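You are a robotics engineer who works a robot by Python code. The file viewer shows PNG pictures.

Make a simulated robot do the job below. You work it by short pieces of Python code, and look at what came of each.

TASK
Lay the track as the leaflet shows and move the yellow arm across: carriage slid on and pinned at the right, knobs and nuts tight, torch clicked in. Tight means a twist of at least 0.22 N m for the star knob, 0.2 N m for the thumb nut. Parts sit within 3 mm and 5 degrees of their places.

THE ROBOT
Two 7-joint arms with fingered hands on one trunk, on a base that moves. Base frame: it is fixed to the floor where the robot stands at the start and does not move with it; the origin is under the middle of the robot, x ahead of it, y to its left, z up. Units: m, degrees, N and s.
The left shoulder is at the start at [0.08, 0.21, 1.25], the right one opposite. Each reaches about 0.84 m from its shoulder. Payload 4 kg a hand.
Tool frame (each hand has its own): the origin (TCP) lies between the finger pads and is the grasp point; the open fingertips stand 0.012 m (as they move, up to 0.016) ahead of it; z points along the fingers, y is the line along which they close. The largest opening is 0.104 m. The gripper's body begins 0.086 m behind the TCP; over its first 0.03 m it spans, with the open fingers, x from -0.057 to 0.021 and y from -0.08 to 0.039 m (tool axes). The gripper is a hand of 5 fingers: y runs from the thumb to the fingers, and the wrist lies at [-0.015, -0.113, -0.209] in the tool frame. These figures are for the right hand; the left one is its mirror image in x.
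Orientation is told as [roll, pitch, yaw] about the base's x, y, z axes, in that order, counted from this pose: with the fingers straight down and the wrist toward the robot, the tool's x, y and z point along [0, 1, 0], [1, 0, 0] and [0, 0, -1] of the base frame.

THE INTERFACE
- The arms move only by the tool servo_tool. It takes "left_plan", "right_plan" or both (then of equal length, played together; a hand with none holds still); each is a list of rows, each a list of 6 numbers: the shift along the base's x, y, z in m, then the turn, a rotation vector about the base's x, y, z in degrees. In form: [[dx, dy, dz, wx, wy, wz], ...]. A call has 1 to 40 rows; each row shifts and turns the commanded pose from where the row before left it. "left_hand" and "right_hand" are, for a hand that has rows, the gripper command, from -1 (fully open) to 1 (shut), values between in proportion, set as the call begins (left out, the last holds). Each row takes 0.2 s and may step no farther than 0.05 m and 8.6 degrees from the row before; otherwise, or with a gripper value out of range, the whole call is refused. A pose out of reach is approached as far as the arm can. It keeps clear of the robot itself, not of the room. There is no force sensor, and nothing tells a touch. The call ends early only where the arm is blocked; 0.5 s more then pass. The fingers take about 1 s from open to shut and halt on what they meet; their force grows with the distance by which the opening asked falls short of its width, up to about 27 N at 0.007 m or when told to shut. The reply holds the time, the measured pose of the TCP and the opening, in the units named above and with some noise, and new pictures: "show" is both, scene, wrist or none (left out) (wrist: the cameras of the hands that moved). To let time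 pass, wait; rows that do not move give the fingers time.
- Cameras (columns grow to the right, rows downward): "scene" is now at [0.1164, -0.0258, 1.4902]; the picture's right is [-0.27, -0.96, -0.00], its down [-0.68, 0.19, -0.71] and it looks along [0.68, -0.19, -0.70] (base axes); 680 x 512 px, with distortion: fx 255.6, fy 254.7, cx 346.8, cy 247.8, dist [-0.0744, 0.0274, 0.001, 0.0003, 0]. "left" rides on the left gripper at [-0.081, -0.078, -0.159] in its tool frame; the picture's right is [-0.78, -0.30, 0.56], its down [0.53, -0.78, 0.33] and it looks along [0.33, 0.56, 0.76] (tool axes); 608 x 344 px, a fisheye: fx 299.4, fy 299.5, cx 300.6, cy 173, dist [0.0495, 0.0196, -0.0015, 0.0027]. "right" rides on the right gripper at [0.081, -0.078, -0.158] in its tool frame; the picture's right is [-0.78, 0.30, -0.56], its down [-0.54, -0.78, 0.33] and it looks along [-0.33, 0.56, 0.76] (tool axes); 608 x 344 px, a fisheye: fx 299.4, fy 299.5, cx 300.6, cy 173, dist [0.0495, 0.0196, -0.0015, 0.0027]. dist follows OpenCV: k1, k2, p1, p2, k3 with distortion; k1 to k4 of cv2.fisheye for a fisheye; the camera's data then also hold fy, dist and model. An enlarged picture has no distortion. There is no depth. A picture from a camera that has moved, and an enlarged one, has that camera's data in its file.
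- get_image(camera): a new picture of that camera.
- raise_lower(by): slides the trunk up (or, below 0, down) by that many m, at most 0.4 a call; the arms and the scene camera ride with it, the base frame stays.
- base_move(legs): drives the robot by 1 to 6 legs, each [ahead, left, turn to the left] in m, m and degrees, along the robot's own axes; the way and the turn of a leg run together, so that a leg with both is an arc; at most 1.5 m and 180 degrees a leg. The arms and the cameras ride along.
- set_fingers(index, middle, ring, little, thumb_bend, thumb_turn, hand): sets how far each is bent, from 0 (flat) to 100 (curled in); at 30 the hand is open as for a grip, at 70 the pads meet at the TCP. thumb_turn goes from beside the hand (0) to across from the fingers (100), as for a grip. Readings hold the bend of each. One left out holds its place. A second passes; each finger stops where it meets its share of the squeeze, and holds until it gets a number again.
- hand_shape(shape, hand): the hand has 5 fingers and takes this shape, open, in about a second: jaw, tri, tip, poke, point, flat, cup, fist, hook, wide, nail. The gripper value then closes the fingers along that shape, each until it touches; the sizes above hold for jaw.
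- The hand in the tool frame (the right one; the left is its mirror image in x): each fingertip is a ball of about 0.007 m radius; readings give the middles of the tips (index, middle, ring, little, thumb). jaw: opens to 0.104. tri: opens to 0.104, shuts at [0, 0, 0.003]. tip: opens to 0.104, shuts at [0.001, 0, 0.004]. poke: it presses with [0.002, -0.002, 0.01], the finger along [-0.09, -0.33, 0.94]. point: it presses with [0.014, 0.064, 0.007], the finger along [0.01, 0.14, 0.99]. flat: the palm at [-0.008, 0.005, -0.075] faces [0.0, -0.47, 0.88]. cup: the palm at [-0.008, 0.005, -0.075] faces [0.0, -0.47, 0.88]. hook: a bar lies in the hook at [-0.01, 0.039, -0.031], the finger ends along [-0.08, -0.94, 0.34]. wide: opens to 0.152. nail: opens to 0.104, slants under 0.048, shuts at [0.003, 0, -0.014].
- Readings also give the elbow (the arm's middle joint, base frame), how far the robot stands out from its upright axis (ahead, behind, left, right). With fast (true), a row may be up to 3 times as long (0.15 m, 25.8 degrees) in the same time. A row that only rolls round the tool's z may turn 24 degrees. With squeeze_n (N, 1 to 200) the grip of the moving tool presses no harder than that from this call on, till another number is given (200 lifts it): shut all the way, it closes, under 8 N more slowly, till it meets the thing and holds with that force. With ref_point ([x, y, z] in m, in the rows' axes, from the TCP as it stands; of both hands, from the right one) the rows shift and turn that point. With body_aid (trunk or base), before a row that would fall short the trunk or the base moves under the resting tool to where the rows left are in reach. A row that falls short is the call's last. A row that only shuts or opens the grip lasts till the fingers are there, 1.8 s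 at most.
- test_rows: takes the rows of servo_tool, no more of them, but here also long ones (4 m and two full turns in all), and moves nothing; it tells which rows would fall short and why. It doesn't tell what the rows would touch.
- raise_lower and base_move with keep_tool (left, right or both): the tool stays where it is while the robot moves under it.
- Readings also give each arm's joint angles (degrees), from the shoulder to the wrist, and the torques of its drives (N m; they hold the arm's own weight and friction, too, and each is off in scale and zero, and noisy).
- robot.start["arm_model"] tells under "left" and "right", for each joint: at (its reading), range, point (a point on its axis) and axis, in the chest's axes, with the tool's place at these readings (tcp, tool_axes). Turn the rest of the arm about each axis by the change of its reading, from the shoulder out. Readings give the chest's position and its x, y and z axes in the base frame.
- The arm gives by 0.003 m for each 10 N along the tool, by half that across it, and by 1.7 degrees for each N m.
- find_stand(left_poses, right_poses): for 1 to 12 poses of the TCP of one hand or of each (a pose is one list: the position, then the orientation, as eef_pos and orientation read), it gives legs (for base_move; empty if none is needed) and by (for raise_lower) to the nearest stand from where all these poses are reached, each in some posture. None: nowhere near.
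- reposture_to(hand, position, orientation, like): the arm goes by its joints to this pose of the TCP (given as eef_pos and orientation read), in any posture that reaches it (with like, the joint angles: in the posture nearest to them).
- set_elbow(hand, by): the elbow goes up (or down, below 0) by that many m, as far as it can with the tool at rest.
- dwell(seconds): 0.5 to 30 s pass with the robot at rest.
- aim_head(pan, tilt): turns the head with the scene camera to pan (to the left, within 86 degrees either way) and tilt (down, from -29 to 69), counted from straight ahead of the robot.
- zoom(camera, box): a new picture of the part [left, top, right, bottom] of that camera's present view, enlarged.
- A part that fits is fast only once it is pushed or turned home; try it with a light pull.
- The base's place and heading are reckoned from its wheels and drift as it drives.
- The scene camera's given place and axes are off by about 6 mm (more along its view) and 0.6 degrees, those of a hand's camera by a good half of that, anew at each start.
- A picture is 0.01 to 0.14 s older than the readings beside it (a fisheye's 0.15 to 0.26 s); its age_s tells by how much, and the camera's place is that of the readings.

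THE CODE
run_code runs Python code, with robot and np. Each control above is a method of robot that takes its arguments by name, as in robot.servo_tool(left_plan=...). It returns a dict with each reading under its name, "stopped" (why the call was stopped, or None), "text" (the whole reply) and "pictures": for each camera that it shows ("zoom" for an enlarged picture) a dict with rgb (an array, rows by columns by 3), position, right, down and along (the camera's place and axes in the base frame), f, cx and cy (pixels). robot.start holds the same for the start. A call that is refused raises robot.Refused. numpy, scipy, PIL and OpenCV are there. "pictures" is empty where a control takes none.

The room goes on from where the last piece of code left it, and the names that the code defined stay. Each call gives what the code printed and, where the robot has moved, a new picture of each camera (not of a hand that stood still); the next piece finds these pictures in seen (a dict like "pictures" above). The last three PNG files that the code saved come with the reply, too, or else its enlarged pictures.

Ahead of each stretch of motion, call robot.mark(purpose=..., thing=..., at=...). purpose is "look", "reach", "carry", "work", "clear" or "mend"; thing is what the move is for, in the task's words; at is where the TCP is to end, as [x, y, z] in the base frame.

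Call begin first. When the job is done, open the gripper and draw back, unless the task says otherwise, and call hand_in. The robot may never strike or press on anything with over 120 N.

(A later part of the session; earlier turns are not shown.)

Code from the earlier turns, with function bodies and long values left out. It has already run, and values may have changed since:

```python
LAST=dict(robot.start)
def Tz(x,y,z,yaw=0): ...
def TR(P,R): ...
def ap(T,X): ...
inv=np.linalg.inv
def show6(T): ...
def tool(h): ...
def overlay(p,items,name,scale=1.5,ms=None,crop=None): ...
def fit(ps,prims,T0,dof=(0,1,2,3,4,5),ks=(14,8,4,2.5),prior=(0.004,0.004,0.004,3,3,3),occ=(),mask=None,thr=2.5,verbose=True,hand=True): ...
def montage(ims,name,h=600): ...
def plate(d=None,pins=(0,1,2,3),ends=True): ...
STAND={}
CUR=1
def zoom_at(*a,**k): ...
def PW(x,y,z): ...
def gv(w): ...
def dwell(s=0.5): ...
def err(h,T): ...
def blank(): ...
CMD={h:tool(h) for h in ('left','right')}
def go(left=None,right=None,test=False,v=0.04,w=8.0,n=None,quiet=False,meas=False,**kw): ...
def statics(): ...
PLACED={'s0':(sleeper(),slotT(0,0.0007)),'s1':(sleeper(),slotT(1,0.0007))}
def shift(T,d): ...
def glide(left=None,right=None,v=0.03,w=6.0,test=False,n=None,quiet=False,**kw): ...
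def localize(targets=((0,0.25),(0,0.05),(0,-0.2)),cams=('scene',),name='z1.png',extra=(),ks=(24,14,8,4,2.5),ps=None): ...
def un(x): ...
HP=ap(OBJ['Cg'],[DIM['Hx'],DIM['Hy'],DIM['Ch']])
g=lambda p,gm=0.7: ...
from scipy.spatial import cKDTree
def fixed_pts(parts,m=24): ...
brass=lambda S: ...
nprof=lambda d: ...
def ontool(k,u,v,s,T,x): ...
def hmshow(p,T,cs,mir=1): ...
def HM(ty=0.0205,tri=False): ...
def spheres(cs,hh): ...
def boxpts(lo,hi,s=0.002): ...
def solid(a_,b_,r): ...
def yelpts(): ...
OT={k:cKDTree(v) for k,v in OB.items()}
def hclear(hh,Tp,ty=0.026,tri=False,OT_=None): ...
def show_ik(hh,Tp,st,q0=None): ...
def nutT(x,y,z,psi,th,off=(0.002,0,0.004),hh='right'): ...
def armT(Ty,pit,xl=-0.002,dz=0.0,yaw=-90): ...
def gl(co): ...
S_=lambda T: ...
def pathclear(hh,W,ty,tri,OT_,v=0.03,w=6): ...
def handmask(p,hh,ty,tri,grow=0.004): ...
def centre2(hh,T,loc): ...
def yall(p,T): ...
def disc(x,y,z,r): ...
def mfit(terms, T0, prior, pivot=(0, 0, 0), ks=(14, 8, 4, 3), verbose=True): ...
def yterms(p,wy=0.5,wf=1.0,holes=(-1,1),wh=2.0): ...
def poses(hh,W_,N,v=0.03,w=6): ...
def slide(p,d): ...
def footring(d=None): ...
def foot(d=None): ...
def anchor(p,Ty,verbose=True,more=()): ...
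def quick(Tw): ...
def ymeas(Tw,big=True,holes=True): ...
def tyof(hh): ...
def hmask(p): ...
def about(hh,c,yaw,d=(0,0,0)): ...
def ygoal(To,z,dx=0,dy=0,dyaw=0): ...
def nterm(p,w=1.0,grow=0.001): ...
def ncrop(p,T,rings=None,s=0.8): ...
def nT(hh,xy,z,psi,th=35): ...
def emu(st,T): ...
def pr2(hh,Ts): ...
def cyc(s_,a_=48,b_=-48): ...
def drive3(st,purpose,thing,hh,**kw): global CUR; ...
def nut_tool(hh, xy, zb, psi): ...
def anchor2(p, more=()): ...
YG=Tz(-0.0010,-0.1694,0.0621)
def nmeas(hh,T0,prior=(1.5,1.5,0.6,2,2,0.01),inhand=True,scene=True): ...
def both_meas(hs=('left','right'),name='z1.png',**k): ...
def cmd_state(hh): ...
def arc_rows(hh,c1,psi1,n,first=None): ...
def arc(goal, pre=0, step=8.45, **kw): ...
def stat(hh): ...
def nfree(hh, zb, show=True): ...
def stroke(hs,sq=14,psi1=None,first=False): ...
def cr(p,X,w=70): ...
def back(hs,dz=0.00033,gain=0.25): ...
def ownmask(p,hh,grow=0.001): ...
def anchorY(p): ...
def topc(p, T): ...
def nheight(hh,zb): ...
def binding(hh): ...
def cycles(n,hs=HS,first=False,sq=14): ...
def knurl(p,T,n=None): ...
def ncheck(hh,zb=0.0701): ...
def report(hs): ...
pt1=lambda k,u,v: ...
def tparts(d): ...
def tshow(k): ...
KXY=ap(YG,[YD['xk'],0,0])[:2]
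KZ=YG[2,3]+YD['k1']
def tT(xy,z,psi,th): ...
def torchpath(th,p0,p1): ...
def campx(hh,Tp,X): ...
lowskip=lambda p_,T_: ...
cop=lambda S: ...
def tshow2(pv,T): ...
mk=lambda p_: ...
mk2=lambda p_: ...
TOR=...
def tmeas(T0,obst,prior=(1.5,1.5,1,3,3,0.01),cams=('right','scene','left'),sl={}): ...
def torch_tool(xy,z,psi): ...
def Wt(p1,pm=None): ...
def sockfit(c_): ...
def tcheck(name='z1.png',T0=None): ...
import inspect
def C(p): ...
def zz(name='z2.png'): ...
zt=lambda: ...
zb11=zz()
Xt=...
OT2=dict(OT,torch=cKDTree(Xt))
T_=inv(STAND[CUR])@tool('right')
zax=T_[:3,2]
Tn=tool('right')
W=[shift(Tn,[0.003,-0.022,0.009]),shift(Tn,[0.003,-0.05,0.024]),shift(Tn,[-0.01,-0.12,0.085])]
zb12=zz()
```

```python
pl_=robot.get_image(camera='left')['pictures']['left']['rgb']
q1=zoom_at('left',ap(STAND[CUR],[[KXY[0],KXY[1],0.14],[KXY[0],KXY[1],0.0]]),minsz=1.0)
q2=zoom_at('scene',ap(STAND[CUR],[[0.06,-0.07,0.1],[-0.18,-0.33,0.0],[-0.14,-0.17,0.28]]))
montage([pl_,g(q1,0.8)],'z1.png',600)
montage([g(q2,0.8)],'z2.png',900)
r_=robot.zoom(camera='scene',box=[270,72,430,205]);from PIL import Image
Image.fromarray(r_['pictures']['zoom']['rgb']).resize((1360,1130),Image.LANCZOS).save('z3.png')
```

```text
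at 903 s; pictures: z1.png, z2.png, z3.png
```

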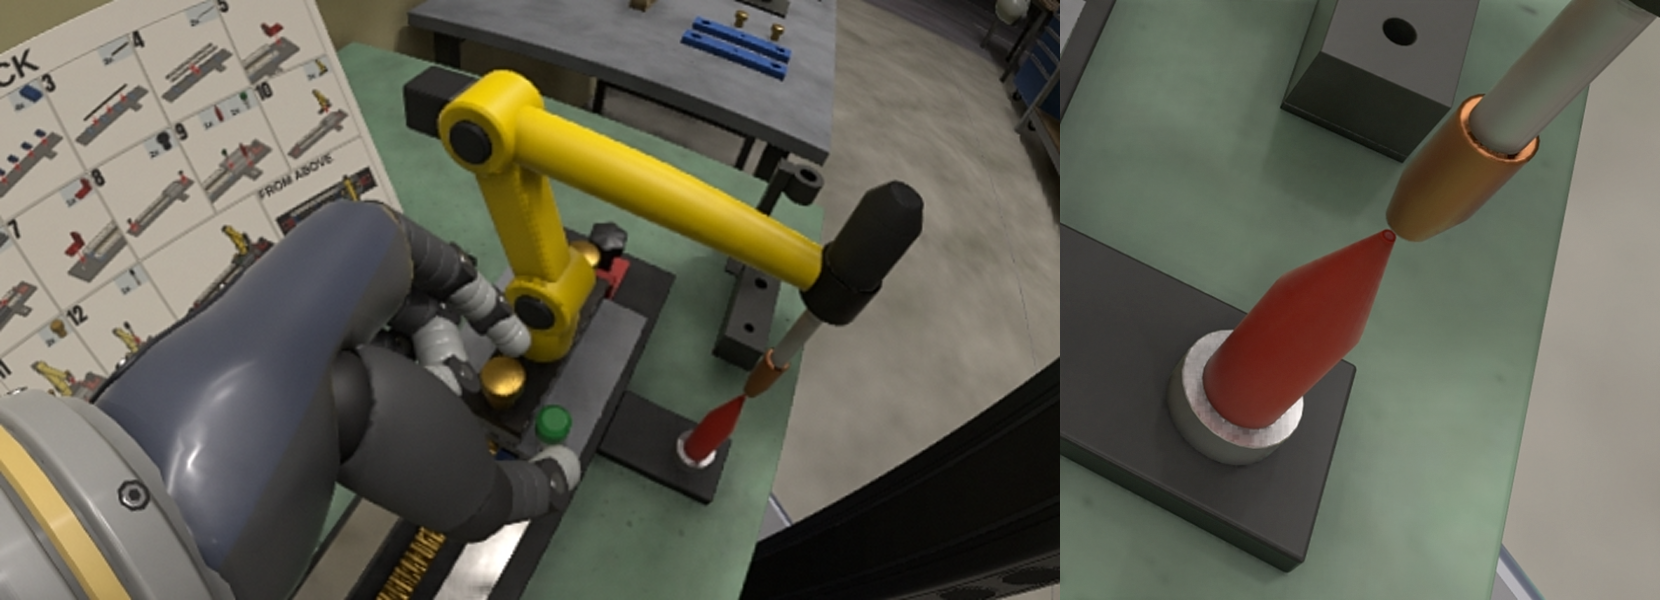

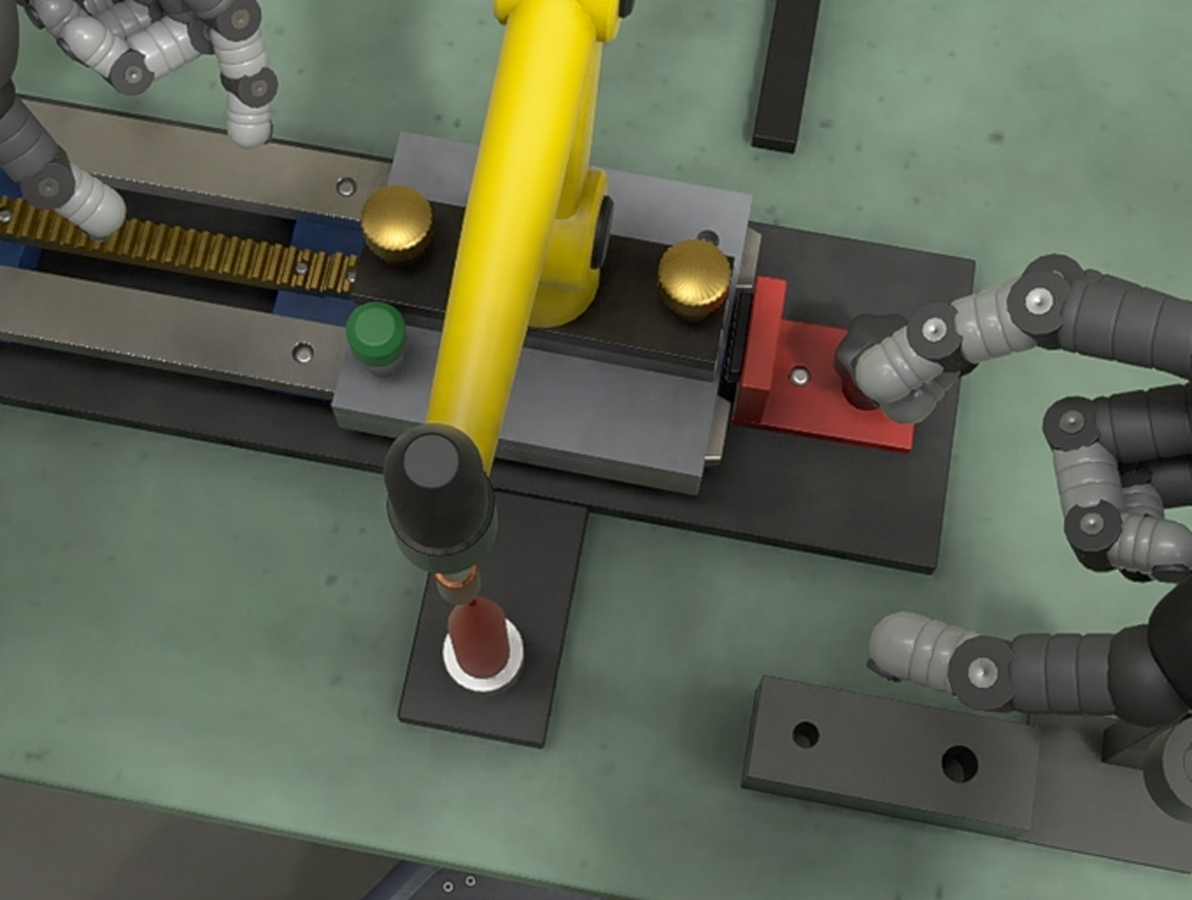

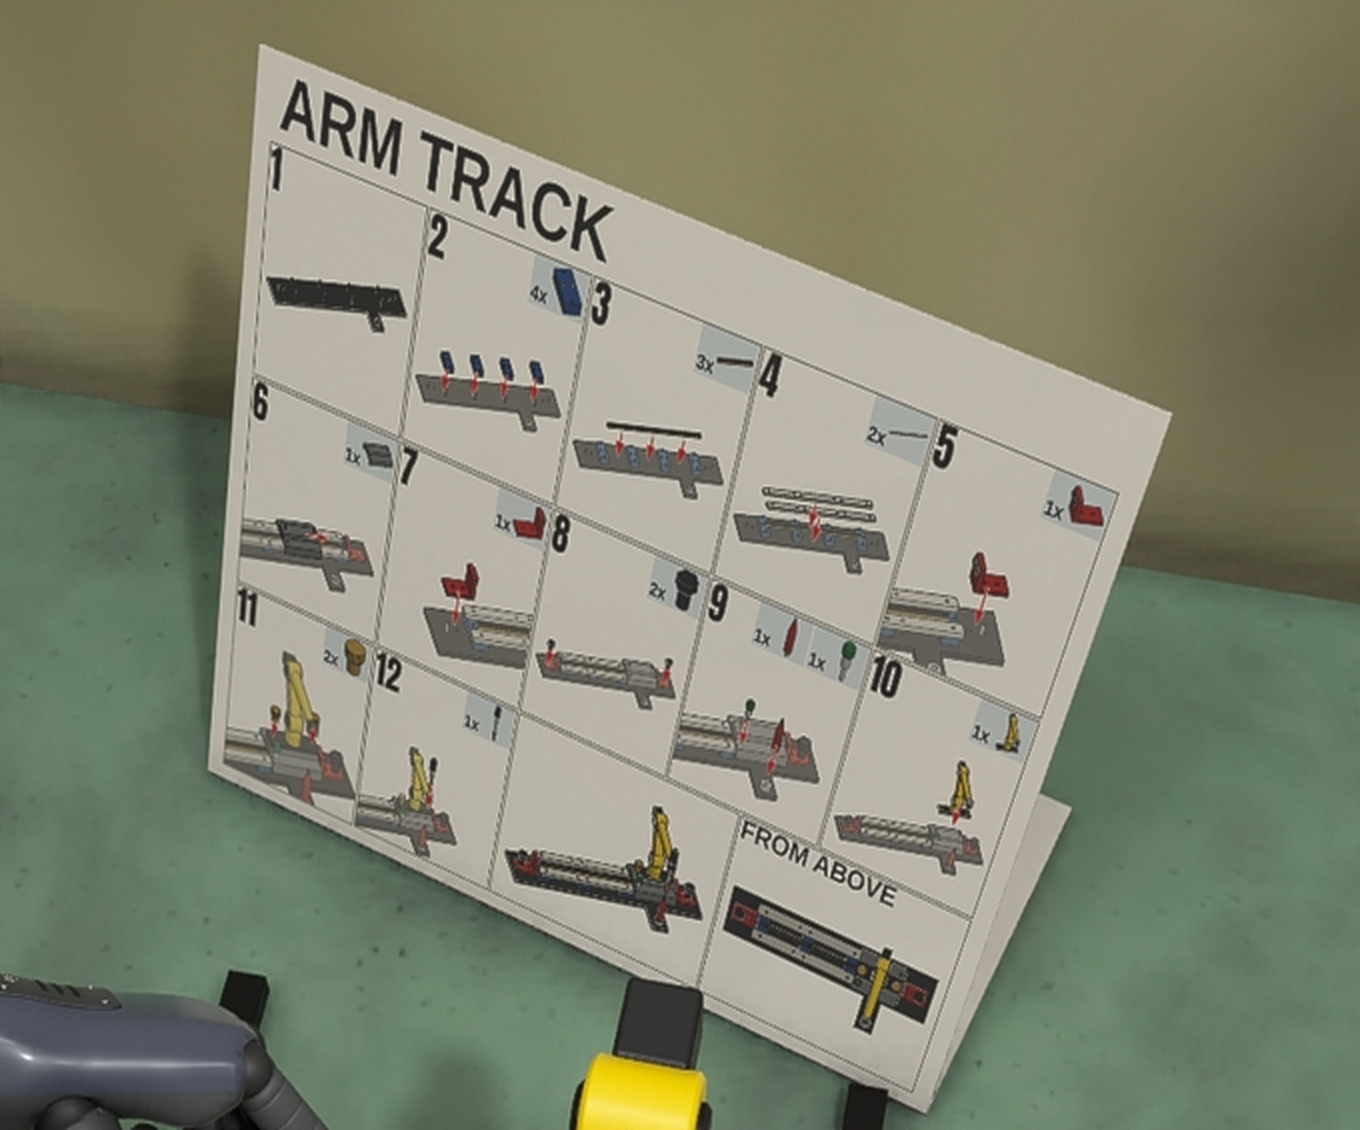

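```python
q1=zoom_at('left',ap(STAND[CUR],[[HP[0],HP[1],0.081],[HP[0],HP[1],0.04],[0,-0.112,0.1]]),minsz=0.8)
q2=zoom_at('left',ap(STAND[CUR],[[0,-0.228,0.1],[0,-0.305,0.0],[0,-0.305,0.05]]),minsz=0.8)
print(HP)
montage([g(q1,0.7),g(q2,0.7)],'z1.png',800)
```

```text
[-0.0386 -0.11    0.0441]
at 903 s; pictures: z1.png
```

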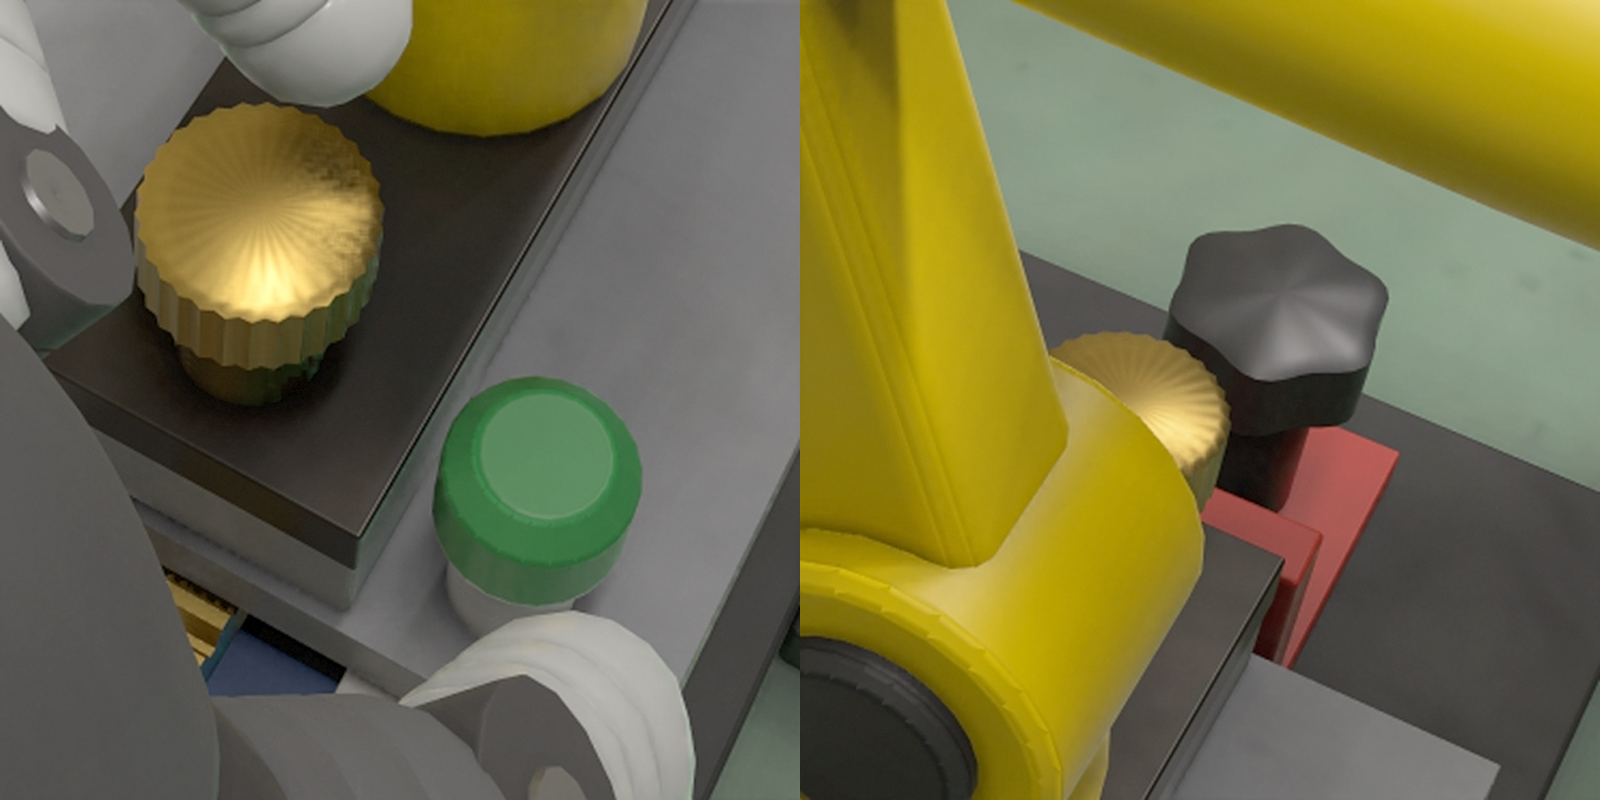

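```python
Tl=CMD['left'];Tr_=CMD['right']
WL=[shift(Tl,[-0.02,0.05,0.04]),shift(Tl,[-0.14,0.18,0.13])]
WR=[shift(Tr_,[-0.015,-0.06,0.03])]
print(pr2('left',WL),pr2('right',WR))
print(pathclear('left',WL,0.06,False,OT2),pathclear('right',WR,0.06,True,OT2))
robot.mark(purpose='clear',thing='yellow arm',at=WL[-1][:3,3].tolist())
if pr2('left',WL)=='ok' and pr2('right',WR)=='ok' and pathclear('left',WL,0.06,False,OT2)[0]>25:
    glide(left=WL,right=WR,v=0.03,left_hand=-1,right_hand=-1)
    dwell()
q2=zoom_at('scene',ap(STAND[CUR],[[0.08,0.36,0.0],[-0.18,-0.36,0.0],[-0.14,-0.17,0.28]]))
montage([g(q2,0.8)],'z2.png',1000)
```

```text
ok ok
(np.float64(52.6), 'mid', 'yel') (np.float64(129.2), 'tip', 'torch')
left 12 rows t 906.2 err [-0.4, 0.14, -0.73, -0.07, -0.21, 0.03] w 0.097 q [87.1, 103.0, -128.7, 89.2, -20.9, 77.1, 106.4] elbow [-0.384, 0.253, 0.68]
right 12 rows t 906.2 err [-0.3, -1.42, -0.7, -0.08, -0.11, 0.3] w 0.0971 q [0.6, -63.2, 41.1, 134.4, -70.9, 75.8, 160.4] elbow [-0.533, -0.476, 0.477]
at 907 s; pictures: scene, right, left, z2.png
```

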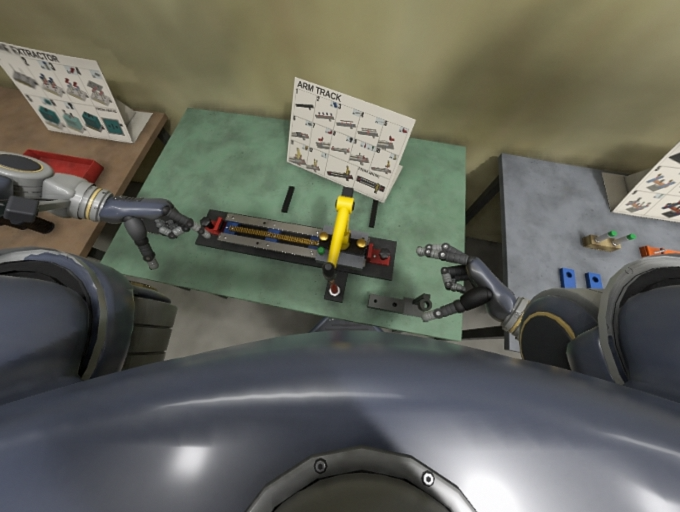

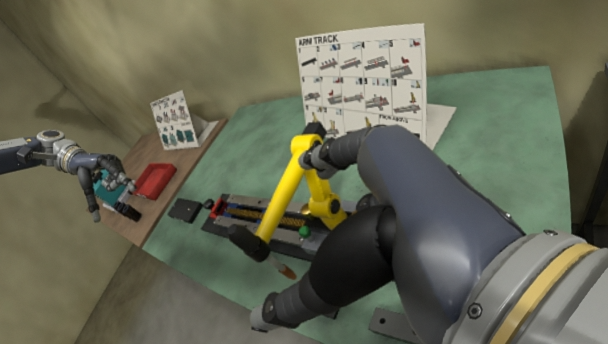

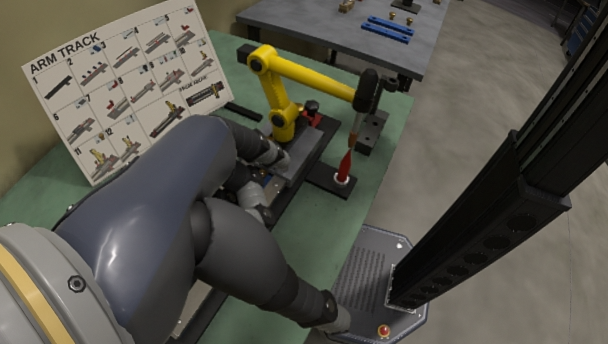

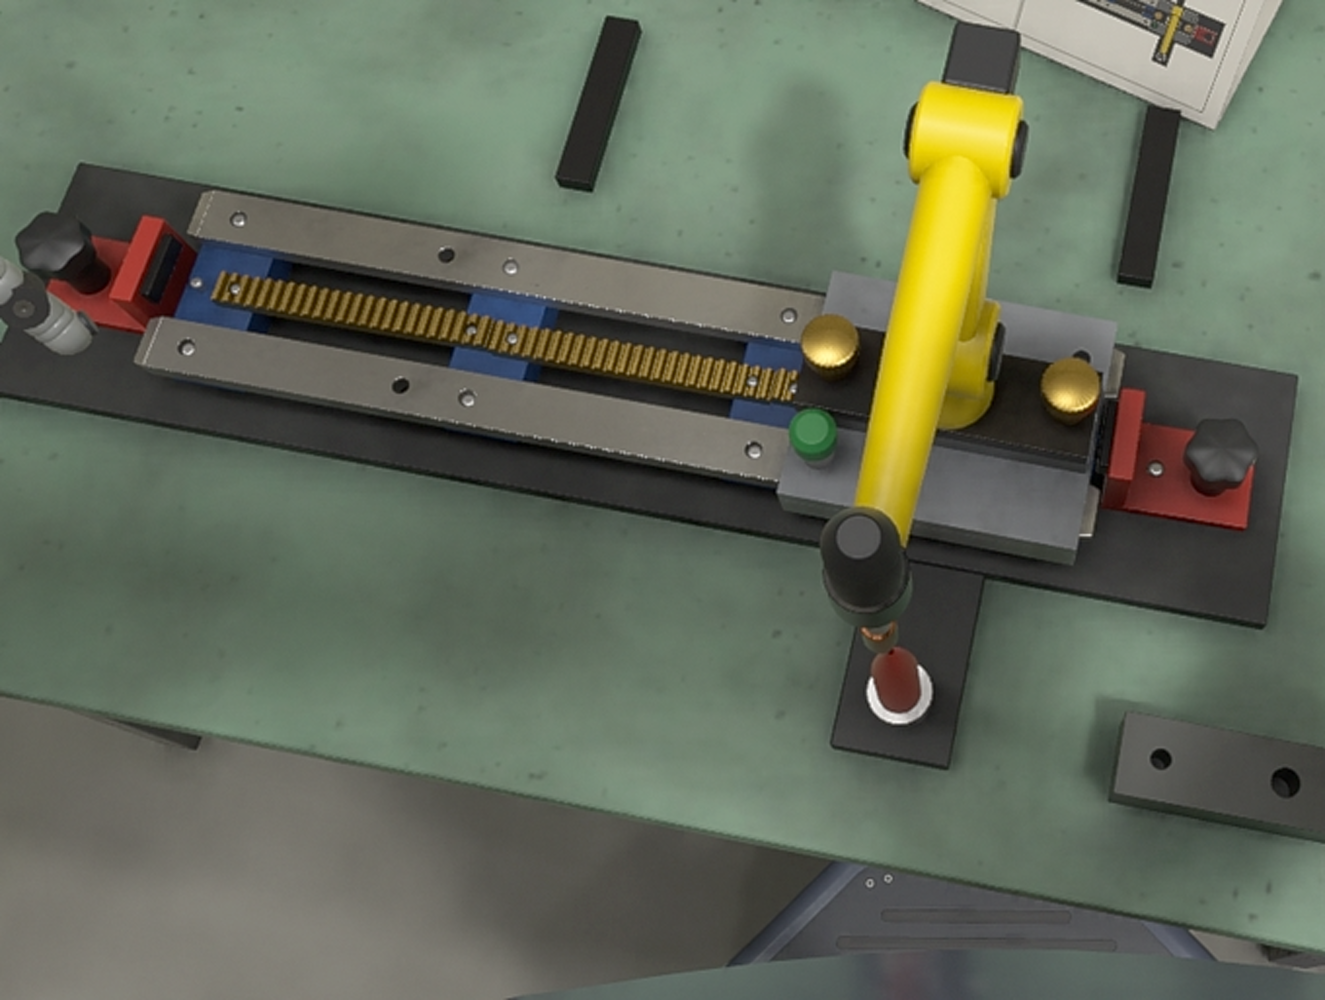

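```python
S_old=STAND[CUR].copy()
ps=localize(targets=((0,0.22),(0,0.0),(-0.03,-0.22)),name=None)
print('plate moved',show6(inv(S_old)@STAND[CUR]))
occ_all={k:(STAND[CUR]@T,m) for k,(m,T) in PLACED.items()}
for k,(m,T) in PLACED.items():
    try:
        Tf=fit(ps,m,STAND[CUR]@T,dof=(0,1,5),ks=(8,4,2.5),prior=(0.003,0.003,0.003,1,1,0.05),occ=[v for j,v in occ_all.items() if j!=k],verbose=False)
        print(k,show6(inv(STAND[CUR]@T)@Tf))
    except Exception as ex: print(k,ex)
montage([overlay(p,[(m,STAND[CUR]@t) for m,t in statics()],None) for p in ps],'z1.png',480)
qa=zoom_at('left',ap(STAND[CUR],[[KXY[0],KXY[1],0.28],[KXY[0],KXY[1],0.0]]),minsz=1.0)
qb=zoom_at('left',ap(STAND[CUR],[[0,-0.1,0.11],[-0.05,-0.2,0.02]]),minsz=0.7)
qc=zoom_at('right',ap(STAND[CUR],[[KXY[0],KXY[1],0.28],[KXY[0],KXY[1],0.1],[HP[0],HP[1],0.04]]),minsz=1.0)
montage([g(q_,0.75) for q_ in (qa,qb,qc)],'z2.png',620)
```

```text
fit [('scene', 231, 0.57), ('scene', 255, 0.61), ('scene', 184, 0.28)] sd [0.03, 0.09, 0.01] moved [-3.12, 0.17, 0.0, 0.0, 0.0, -0.02]
base in plate frame [-0.3687 -0.2571] 10.150123282596827
plate moved [-3.12, 0.17, 0.0, 0.0, 0.0, -0.02]
s0 [-2.99, -1.17, -0.0, 0.0, 0.0, 0.0]
s1 [-2.05, -0.57, 0.0, 0.0, 0.0, 0.0]
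s3 [-0.0, -0.0, 0.0, 0.0, 0.0, 0.0]
s2 [1.23, -0.28, 0.0, -0.0, 0.0, 0.0]
r0 [0.87, -2.41, 0.0, 0.0, 0.0, 0.17]
r1 [0.18, -2.41, 0.0, 0.0, 0.0, -0.07]
r2 [-0.33, 1.18, -0.0, 0.0, 0.0, -0.0]
l0 [1.25, -3.49, -0.0, 0.0, 0.0, -0.0]
l1 [0.42, -3.15, 0.0, 0.0, 0.0, -0.0]
t0 [0.16, -3.15, -0.0, 0.0, 0.0, 0.05]
c [1.7, -4.44, 0.0, 0.0, 0.0, -0.24]
t1 [-0.32, 2.54, 0.0, 0.0, 0.0, -0.03]
at 913 s; pictures: z1.png, z2.png
```

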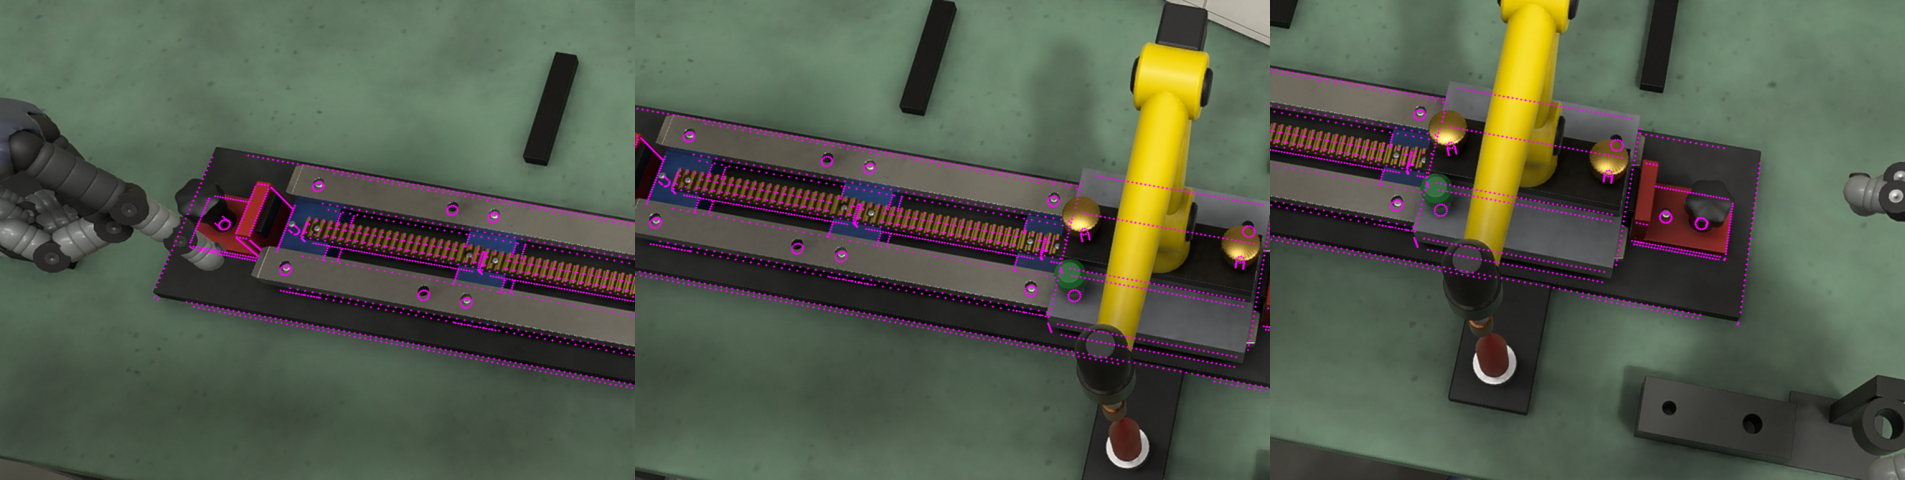

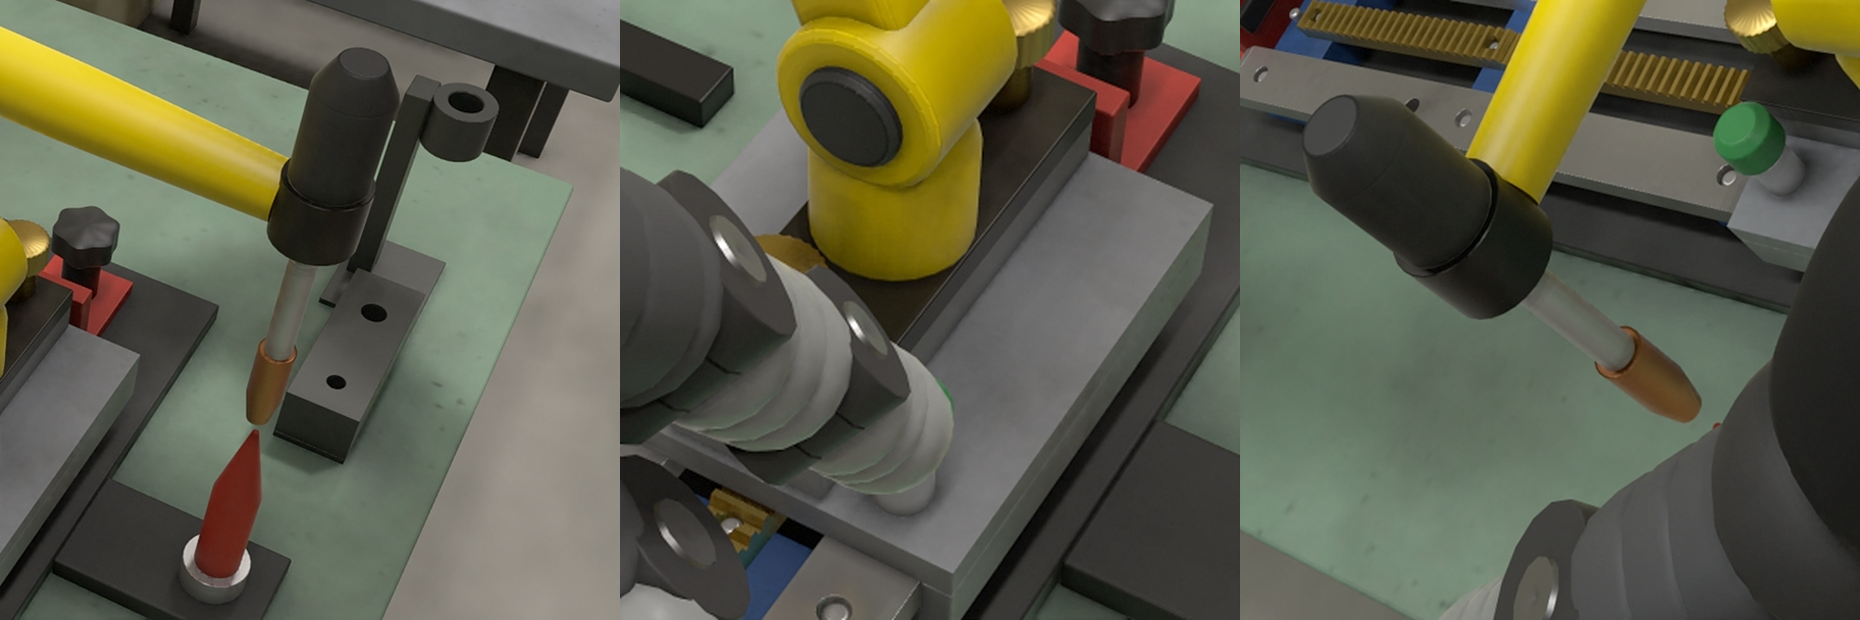

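```python
ps=[zoom_at('scene',PW(x,y,0),minsz=1.3) for x,y in ((0,0.22),(0,0.0),(-0.03,-0.22))]
Sf=STAND[CUR].copy()
Ty=Sf@YG
yocc=[(Ty,[('occ',(-0.025,-0.075,-0.003),(0.025,0.075,0.045)),('occ',(-0.025,-0.027,0),(0.03,0.027,0.10)),('occ',(0,-0.02,0.06),(0.09,0.025,0.19)),('occ',(-0.16,-0.018,0.03),(0.05,0.018,0.22))])]
occ=[(Sf@T,m) for m,T in PLACED.values()]+yocc
Sf=fit(ps,plate(),Sf,dof=(0,1,2,5),ks=(14,8,4,2.5),prior=(0.01,0.01,0.02,1,1,1),occ=occ)
print('vs earlier',show6(inv(S_old)@Sf))
occ_all={k:(Sf@T,m) for k,(m,T) in PLACED.items()}
for k,(m,T) in PLACED.items():
    Tf=fit(ps,m,Sf@T,dof=(0,1,5),ks=(5,3,2),prior=(0.002,0.002,0.003,1,1,0.05),occ=[v for j,v in occ_all.items() if j!=k]+yocc,verbose=False)
    print(k,show6(inv(Sf@T)@Tf))
ims=[overlay(p,[(m,Sf@t) for m,t in statics()],None) for p in ps]
montage([ims[0],ims[2]],'z1.png',720)
montage([g(ps[0],0.75),g(ps[2],0.75)],'z2.png',720)
```

```text
fit [('scene', 252, 0.23), ('scene', 263, 0.15), ('scene', 172, 0.11)] sd [0.07, 0.08, 0.22, 0.01] moved [-0.92, 0.12, 3.16, -0.0, 0.0, -0.0]
vs earlier [-4.04, 0.29, 3.16, 0.0, 0.0, -0.02]
s0 [-3.0, 0.82, 0.0, 0.0, 0.0, 0.0]
s1 [1.58, 0.74, 0.0, 0.0, 0.0, -0.01]
s3 [-0.0, 0.0, 0.0, 0.0, 0.0, -0.0]
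s2 [1.15, 0.55, 0.0, -0.0, 0.0, 0.0]
r0 [-0.85, -2.17, 0.0, 0.0, 0.0, 0.16]
r1 [-0.91, -2.18, 0.0, 0.0, 0.0, -0.08]
r2 [0.99, 0.59, 0.0, 0.0, 0.0, 0.0]
l0 [-0.21, -3.39, -0.0, 0.0, 0.0, -0.01]
l1 [-1.05, -2.76, -0.0, 0.0, 0.0, -0.0]
t0 [0.44, -2.95, 0.0, 0.0, 0.0, 0.06]
c [1.6, -0.89, 0.0, 0.0, 0.0, -0.08]
t1 [1.78, 2.34, 0.0, 0.0, 0.0, -0.03]
at 916 s; pictures: z1.png, z2.png
```

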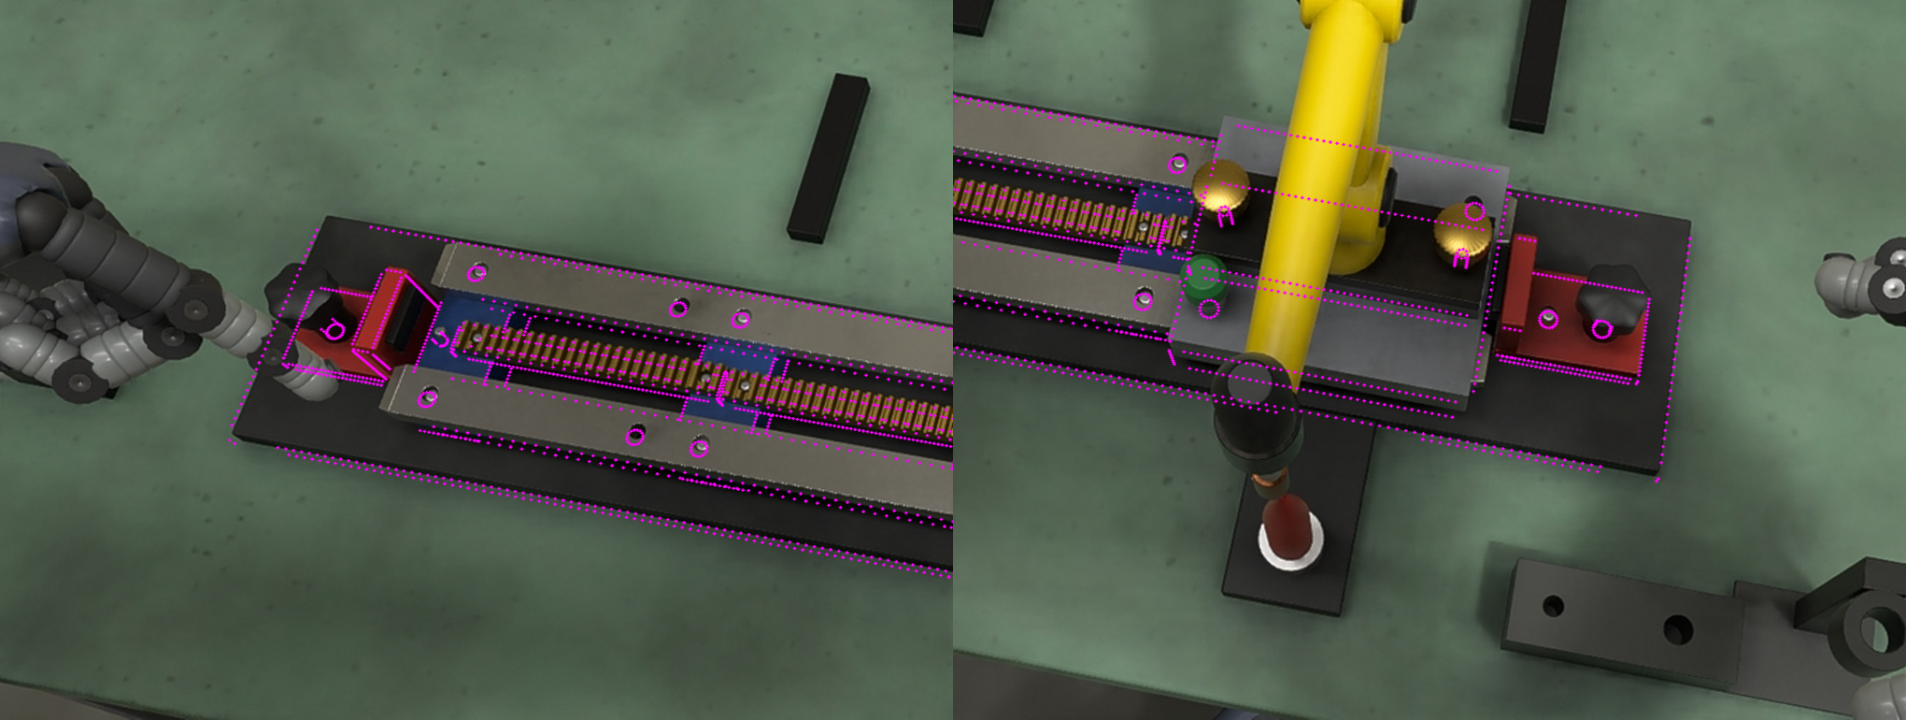

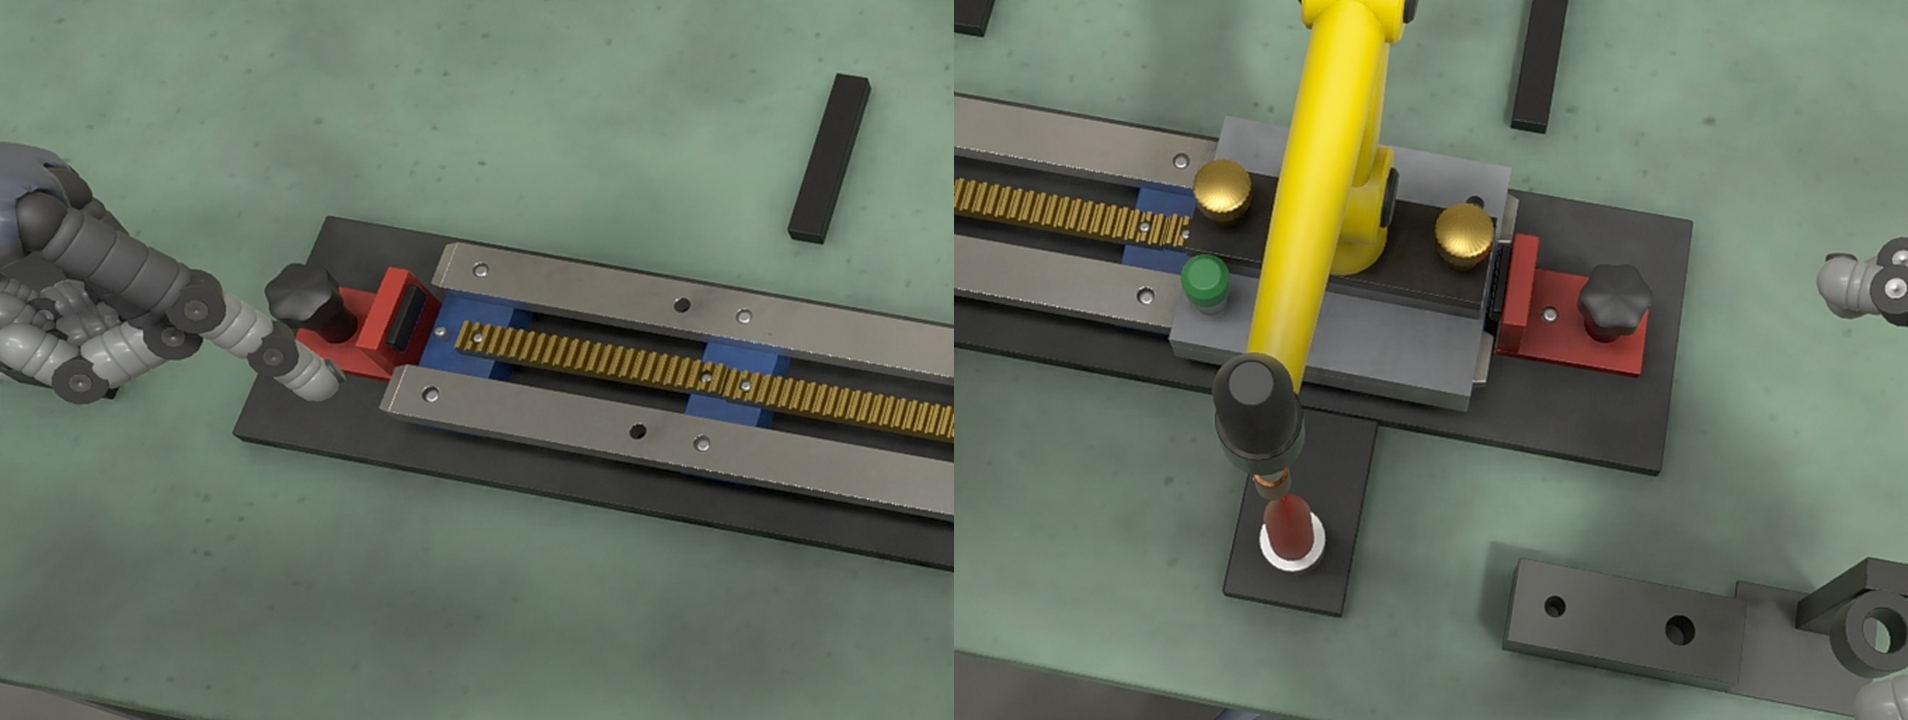

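```python
STAND[CUR]=S_old.copy()
best=None
for d0 in ([0,0,0],[0,0,-0.004],[0.001,0,-0.007]):
    Sf=S_old@Tz(*d0);occ=[(Sf@T,m) for m,T in PLACED.values()]+yocc
    Sf=fit(ps,plate(),Sf,dof=(0,1,2,5),ks=(5,3,2),prior=(0.005,0.005,0.01,1,1,1),occ=occ)
    print('vs earlier',show6(inv(S_old)@Sf))
occ_all={k:(Sf@T,m) for k,(m,T) in PLACED.items()}
for k,(m,T) in PLACED.items():
    Tf=fit(ps,m,Sf@T,dof=(0,1,5),ks=(5,3,2),prior=(0.002,0.002,0.003,1,1,0.05),occ=[v for j,v in occ_all.items() if j!=k]+yocc,verbose=False)
    print(k,show6(inv(Sf@T)@Tf))
ims=[overlay(p,[(m,Sf@t) for m,t in statics()],None) for p in ps]
montage([ims[0],ims[2]],'z1.png',720)
```

```text
fit [('scene', 259, 0.08), ('scene', 268, 0.1), ('scene', 196, 0.15)] sd [0.05, 0.07, 0.15, 0.01] moved [-0.4, 0.22, 1.03, 0.0, 0.0, -0.01]
vs earlier [-0.4, 0.22, 1.03, 0.0, 0.0, -0.01]
fit [('scene', 244, 0.09), ('scene', 267, 0.14), ('scene', 173, 0.15)] sd [0.08, 0.09, 0.26, 0.01] moved [3.51, -1.83, -9.65, 0.0, 0.0, -0.01]
vs earlier [3.51, -1.83, -13.65, 0.0, 0.0, -0.01]
fit [('scene', 245, 0.09), ('scene', 267, 0.13), ('scene', 174, 0.15)] sd [0.08, 0.08, 0.26, 0.01] moved [2.5, -1.83, -6.63, 0.0, 0.0, -0.01]
vs earlier [3.5, -1.83, -13.63, 0.0, 0.0, -0.01]
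s0 [-0.71, 0.66, -0.0, -0.0, 0.0, -0.0]
s1 [-0.99, 0.32, 0.0, -0.0, 0.0, 0.0]
s3 [-0.0, 0.0, 0.0, 0.0, 0.0, -0.0]
s2 [-0.55, 1.31, 0.0, -0.0, 0.0, -0.01]
r0 [0.52, -0.63, 0.0, 0.0, 0.0, 0.15]
r1 [-0.45, -0.65, 0.0, 0.0, 0.0, -0.06]
r2 [-0.73, -1.81, 0.0, -0.0, 0.0, -0.0]
l0 [1.08, -1.0, 0.0, 0.0, 0.0, -0.04]
l1 [0.06, -1.98, 0.0, 0.0, 0.0, -0.03]
t0 [0.58, -1.01, 0.0, 0.0, 0.0, 0.03]
c [-0.3, -1.48, 0.0, 0.0, 0.0, -0.05]
t1 [0.49, 0.63, 0.0, 0.0, 0.0, -0.01]
at 916 s; pictures: z1.png
```

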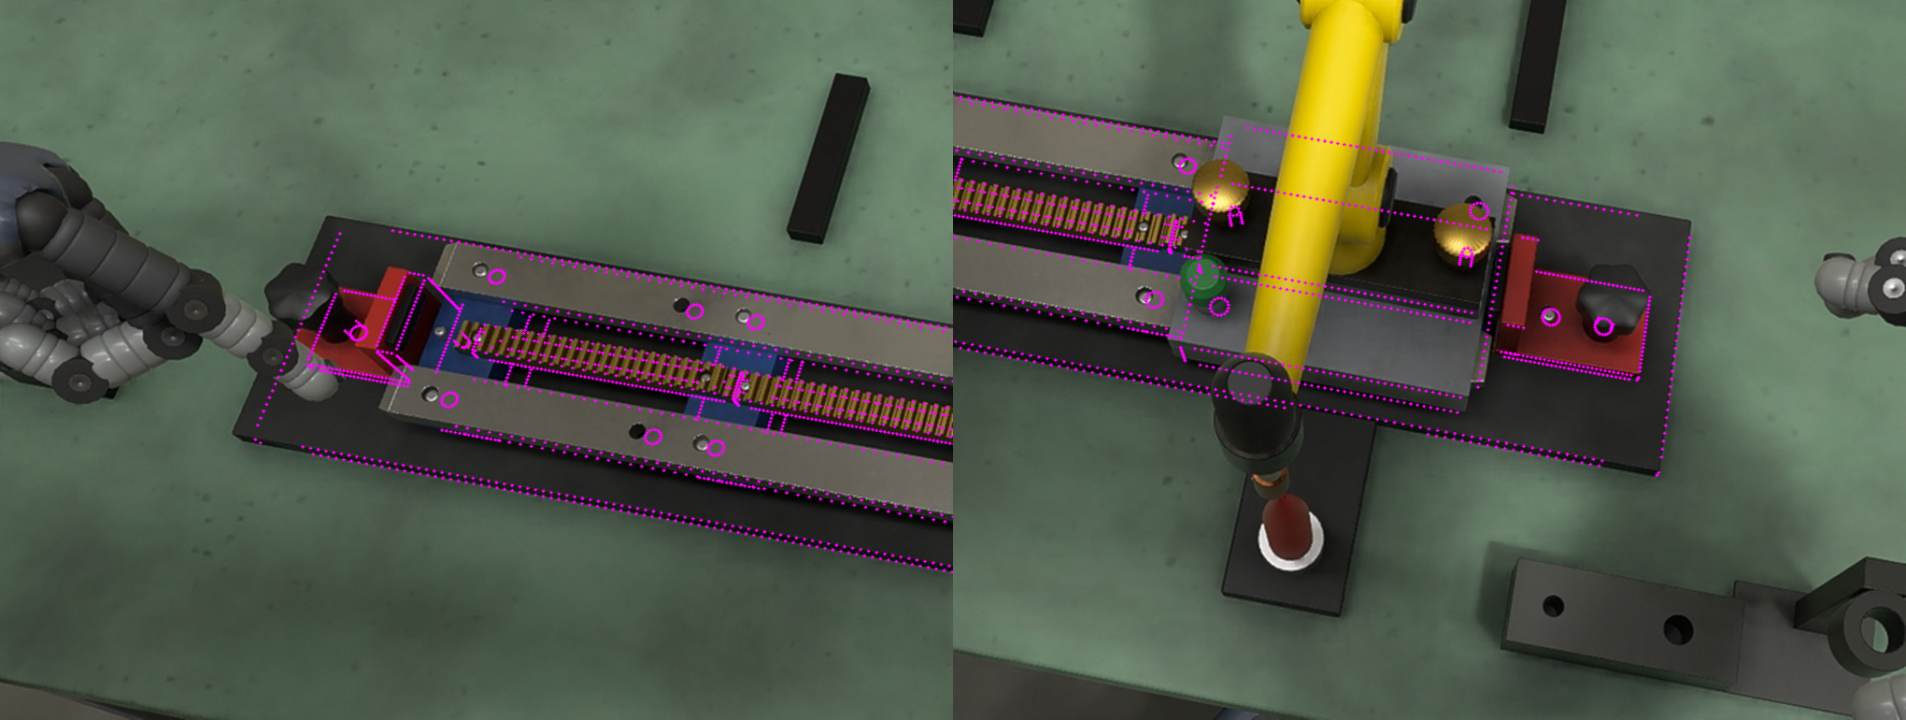

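```python
Sf=S_old@Tz(-0.0004,0.0002,0.001,-0.01)
occ_all={k:(Sf@T,m) for k,(m,T) in PLACED.items()}
for k,(m,T) in PLACED.items():
    Tf=fit(ps,m,Sf@T,dof=(0,1,5),ks=(5,3,2),prior=(0.002,0.002,0.003,1,1,0.05),occ=[v for j,v in occ_all.items() if j!=k]+yocc,verbose=False)
    print(k,show6(inv(Sf@T)@Tf))
ims=[overlay(p,[(m,Sf@t) for m,t in statics()],None) for p in ps]
montage([ims[0],ims[2]],'z1.png',720)
```

```text
s0 [-0.38, -0.54, 0.0, 0.0, 0.0, 0.0]
s1 [-0.49, -0.15, 0.0, 0.0, 0.0, 0.0]
s3 [-0.0, 0.0, -0.0, -0.0, 0.0, -0.0]
s2 [-0.12, -0.08, 0.0, -0.0, 0.0, 0.0]
r0 [0.34, 0.66, 0.0, 0.0, 0.0, 0.16]
r1 [-0.15, 0.68, 0.0, 0.0, 0.0, -0.08]
r2 [1.57, 0.09, 0.0, 0.0, 0.0, 0.0]
l0 [0.76, -0.43, 0.0, 0.0, 0.0, -0.02]
l1 [-0.05, -0.02, 0.0, 0.0, 0.0, -0.01]
t0 [0.31, -0.04, 0.0, 0.0, 0.0, 0.05]
c [1.71, -1.31, 0.0, 0.0, 0.0, -0.19]
t1 [0.26, -0.51, 0.0, 0.0, 0.0, -0.03]
at 916 s; pictures: z1.png
```

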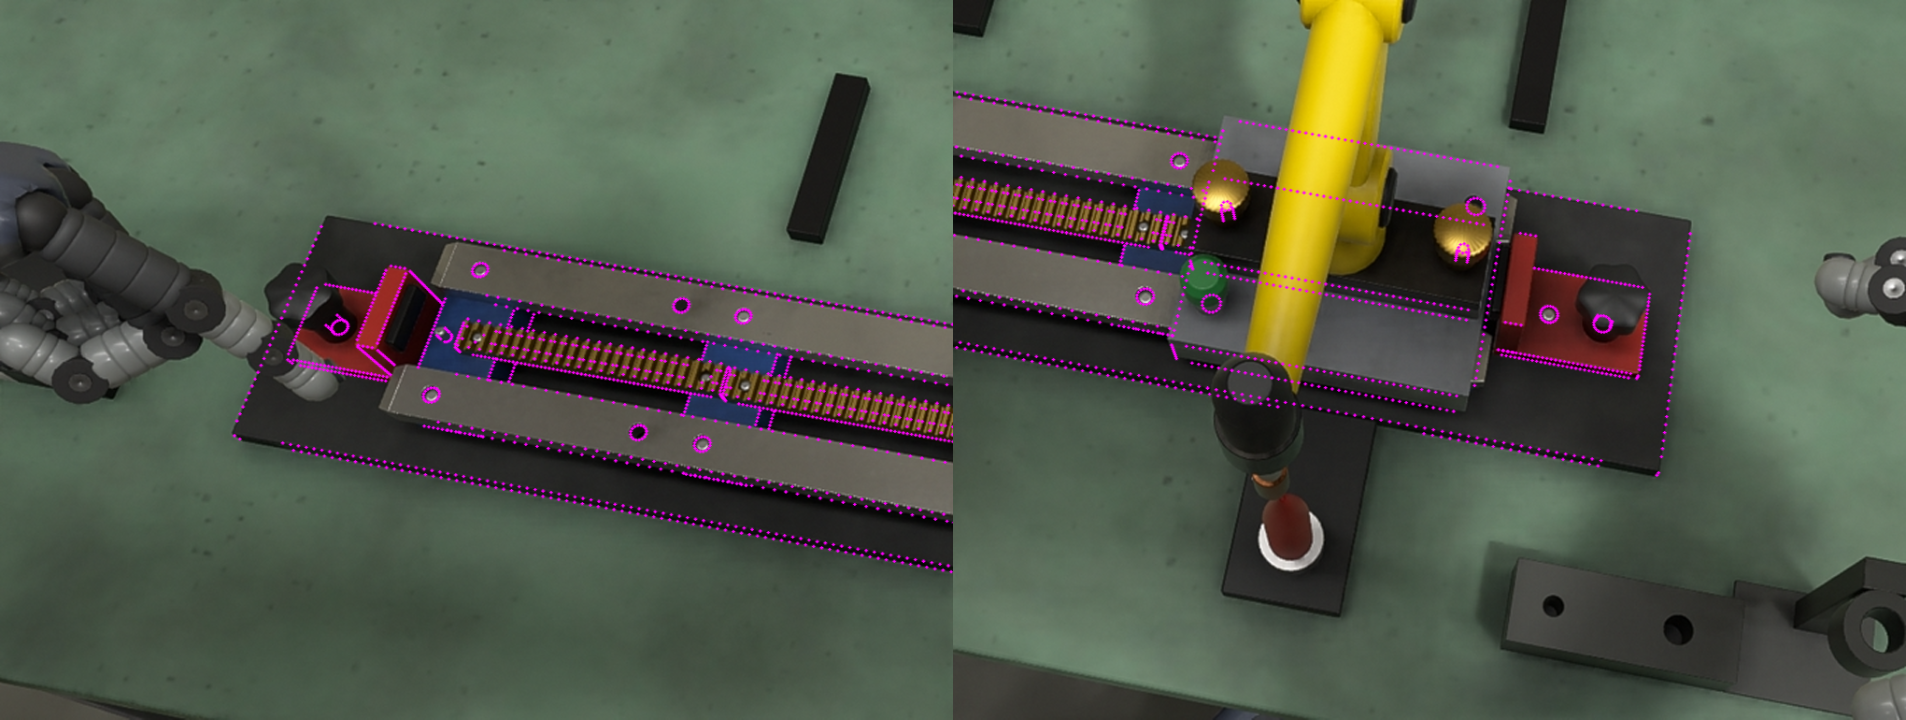

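Request:
hand_in()

```text
Handed in.
```

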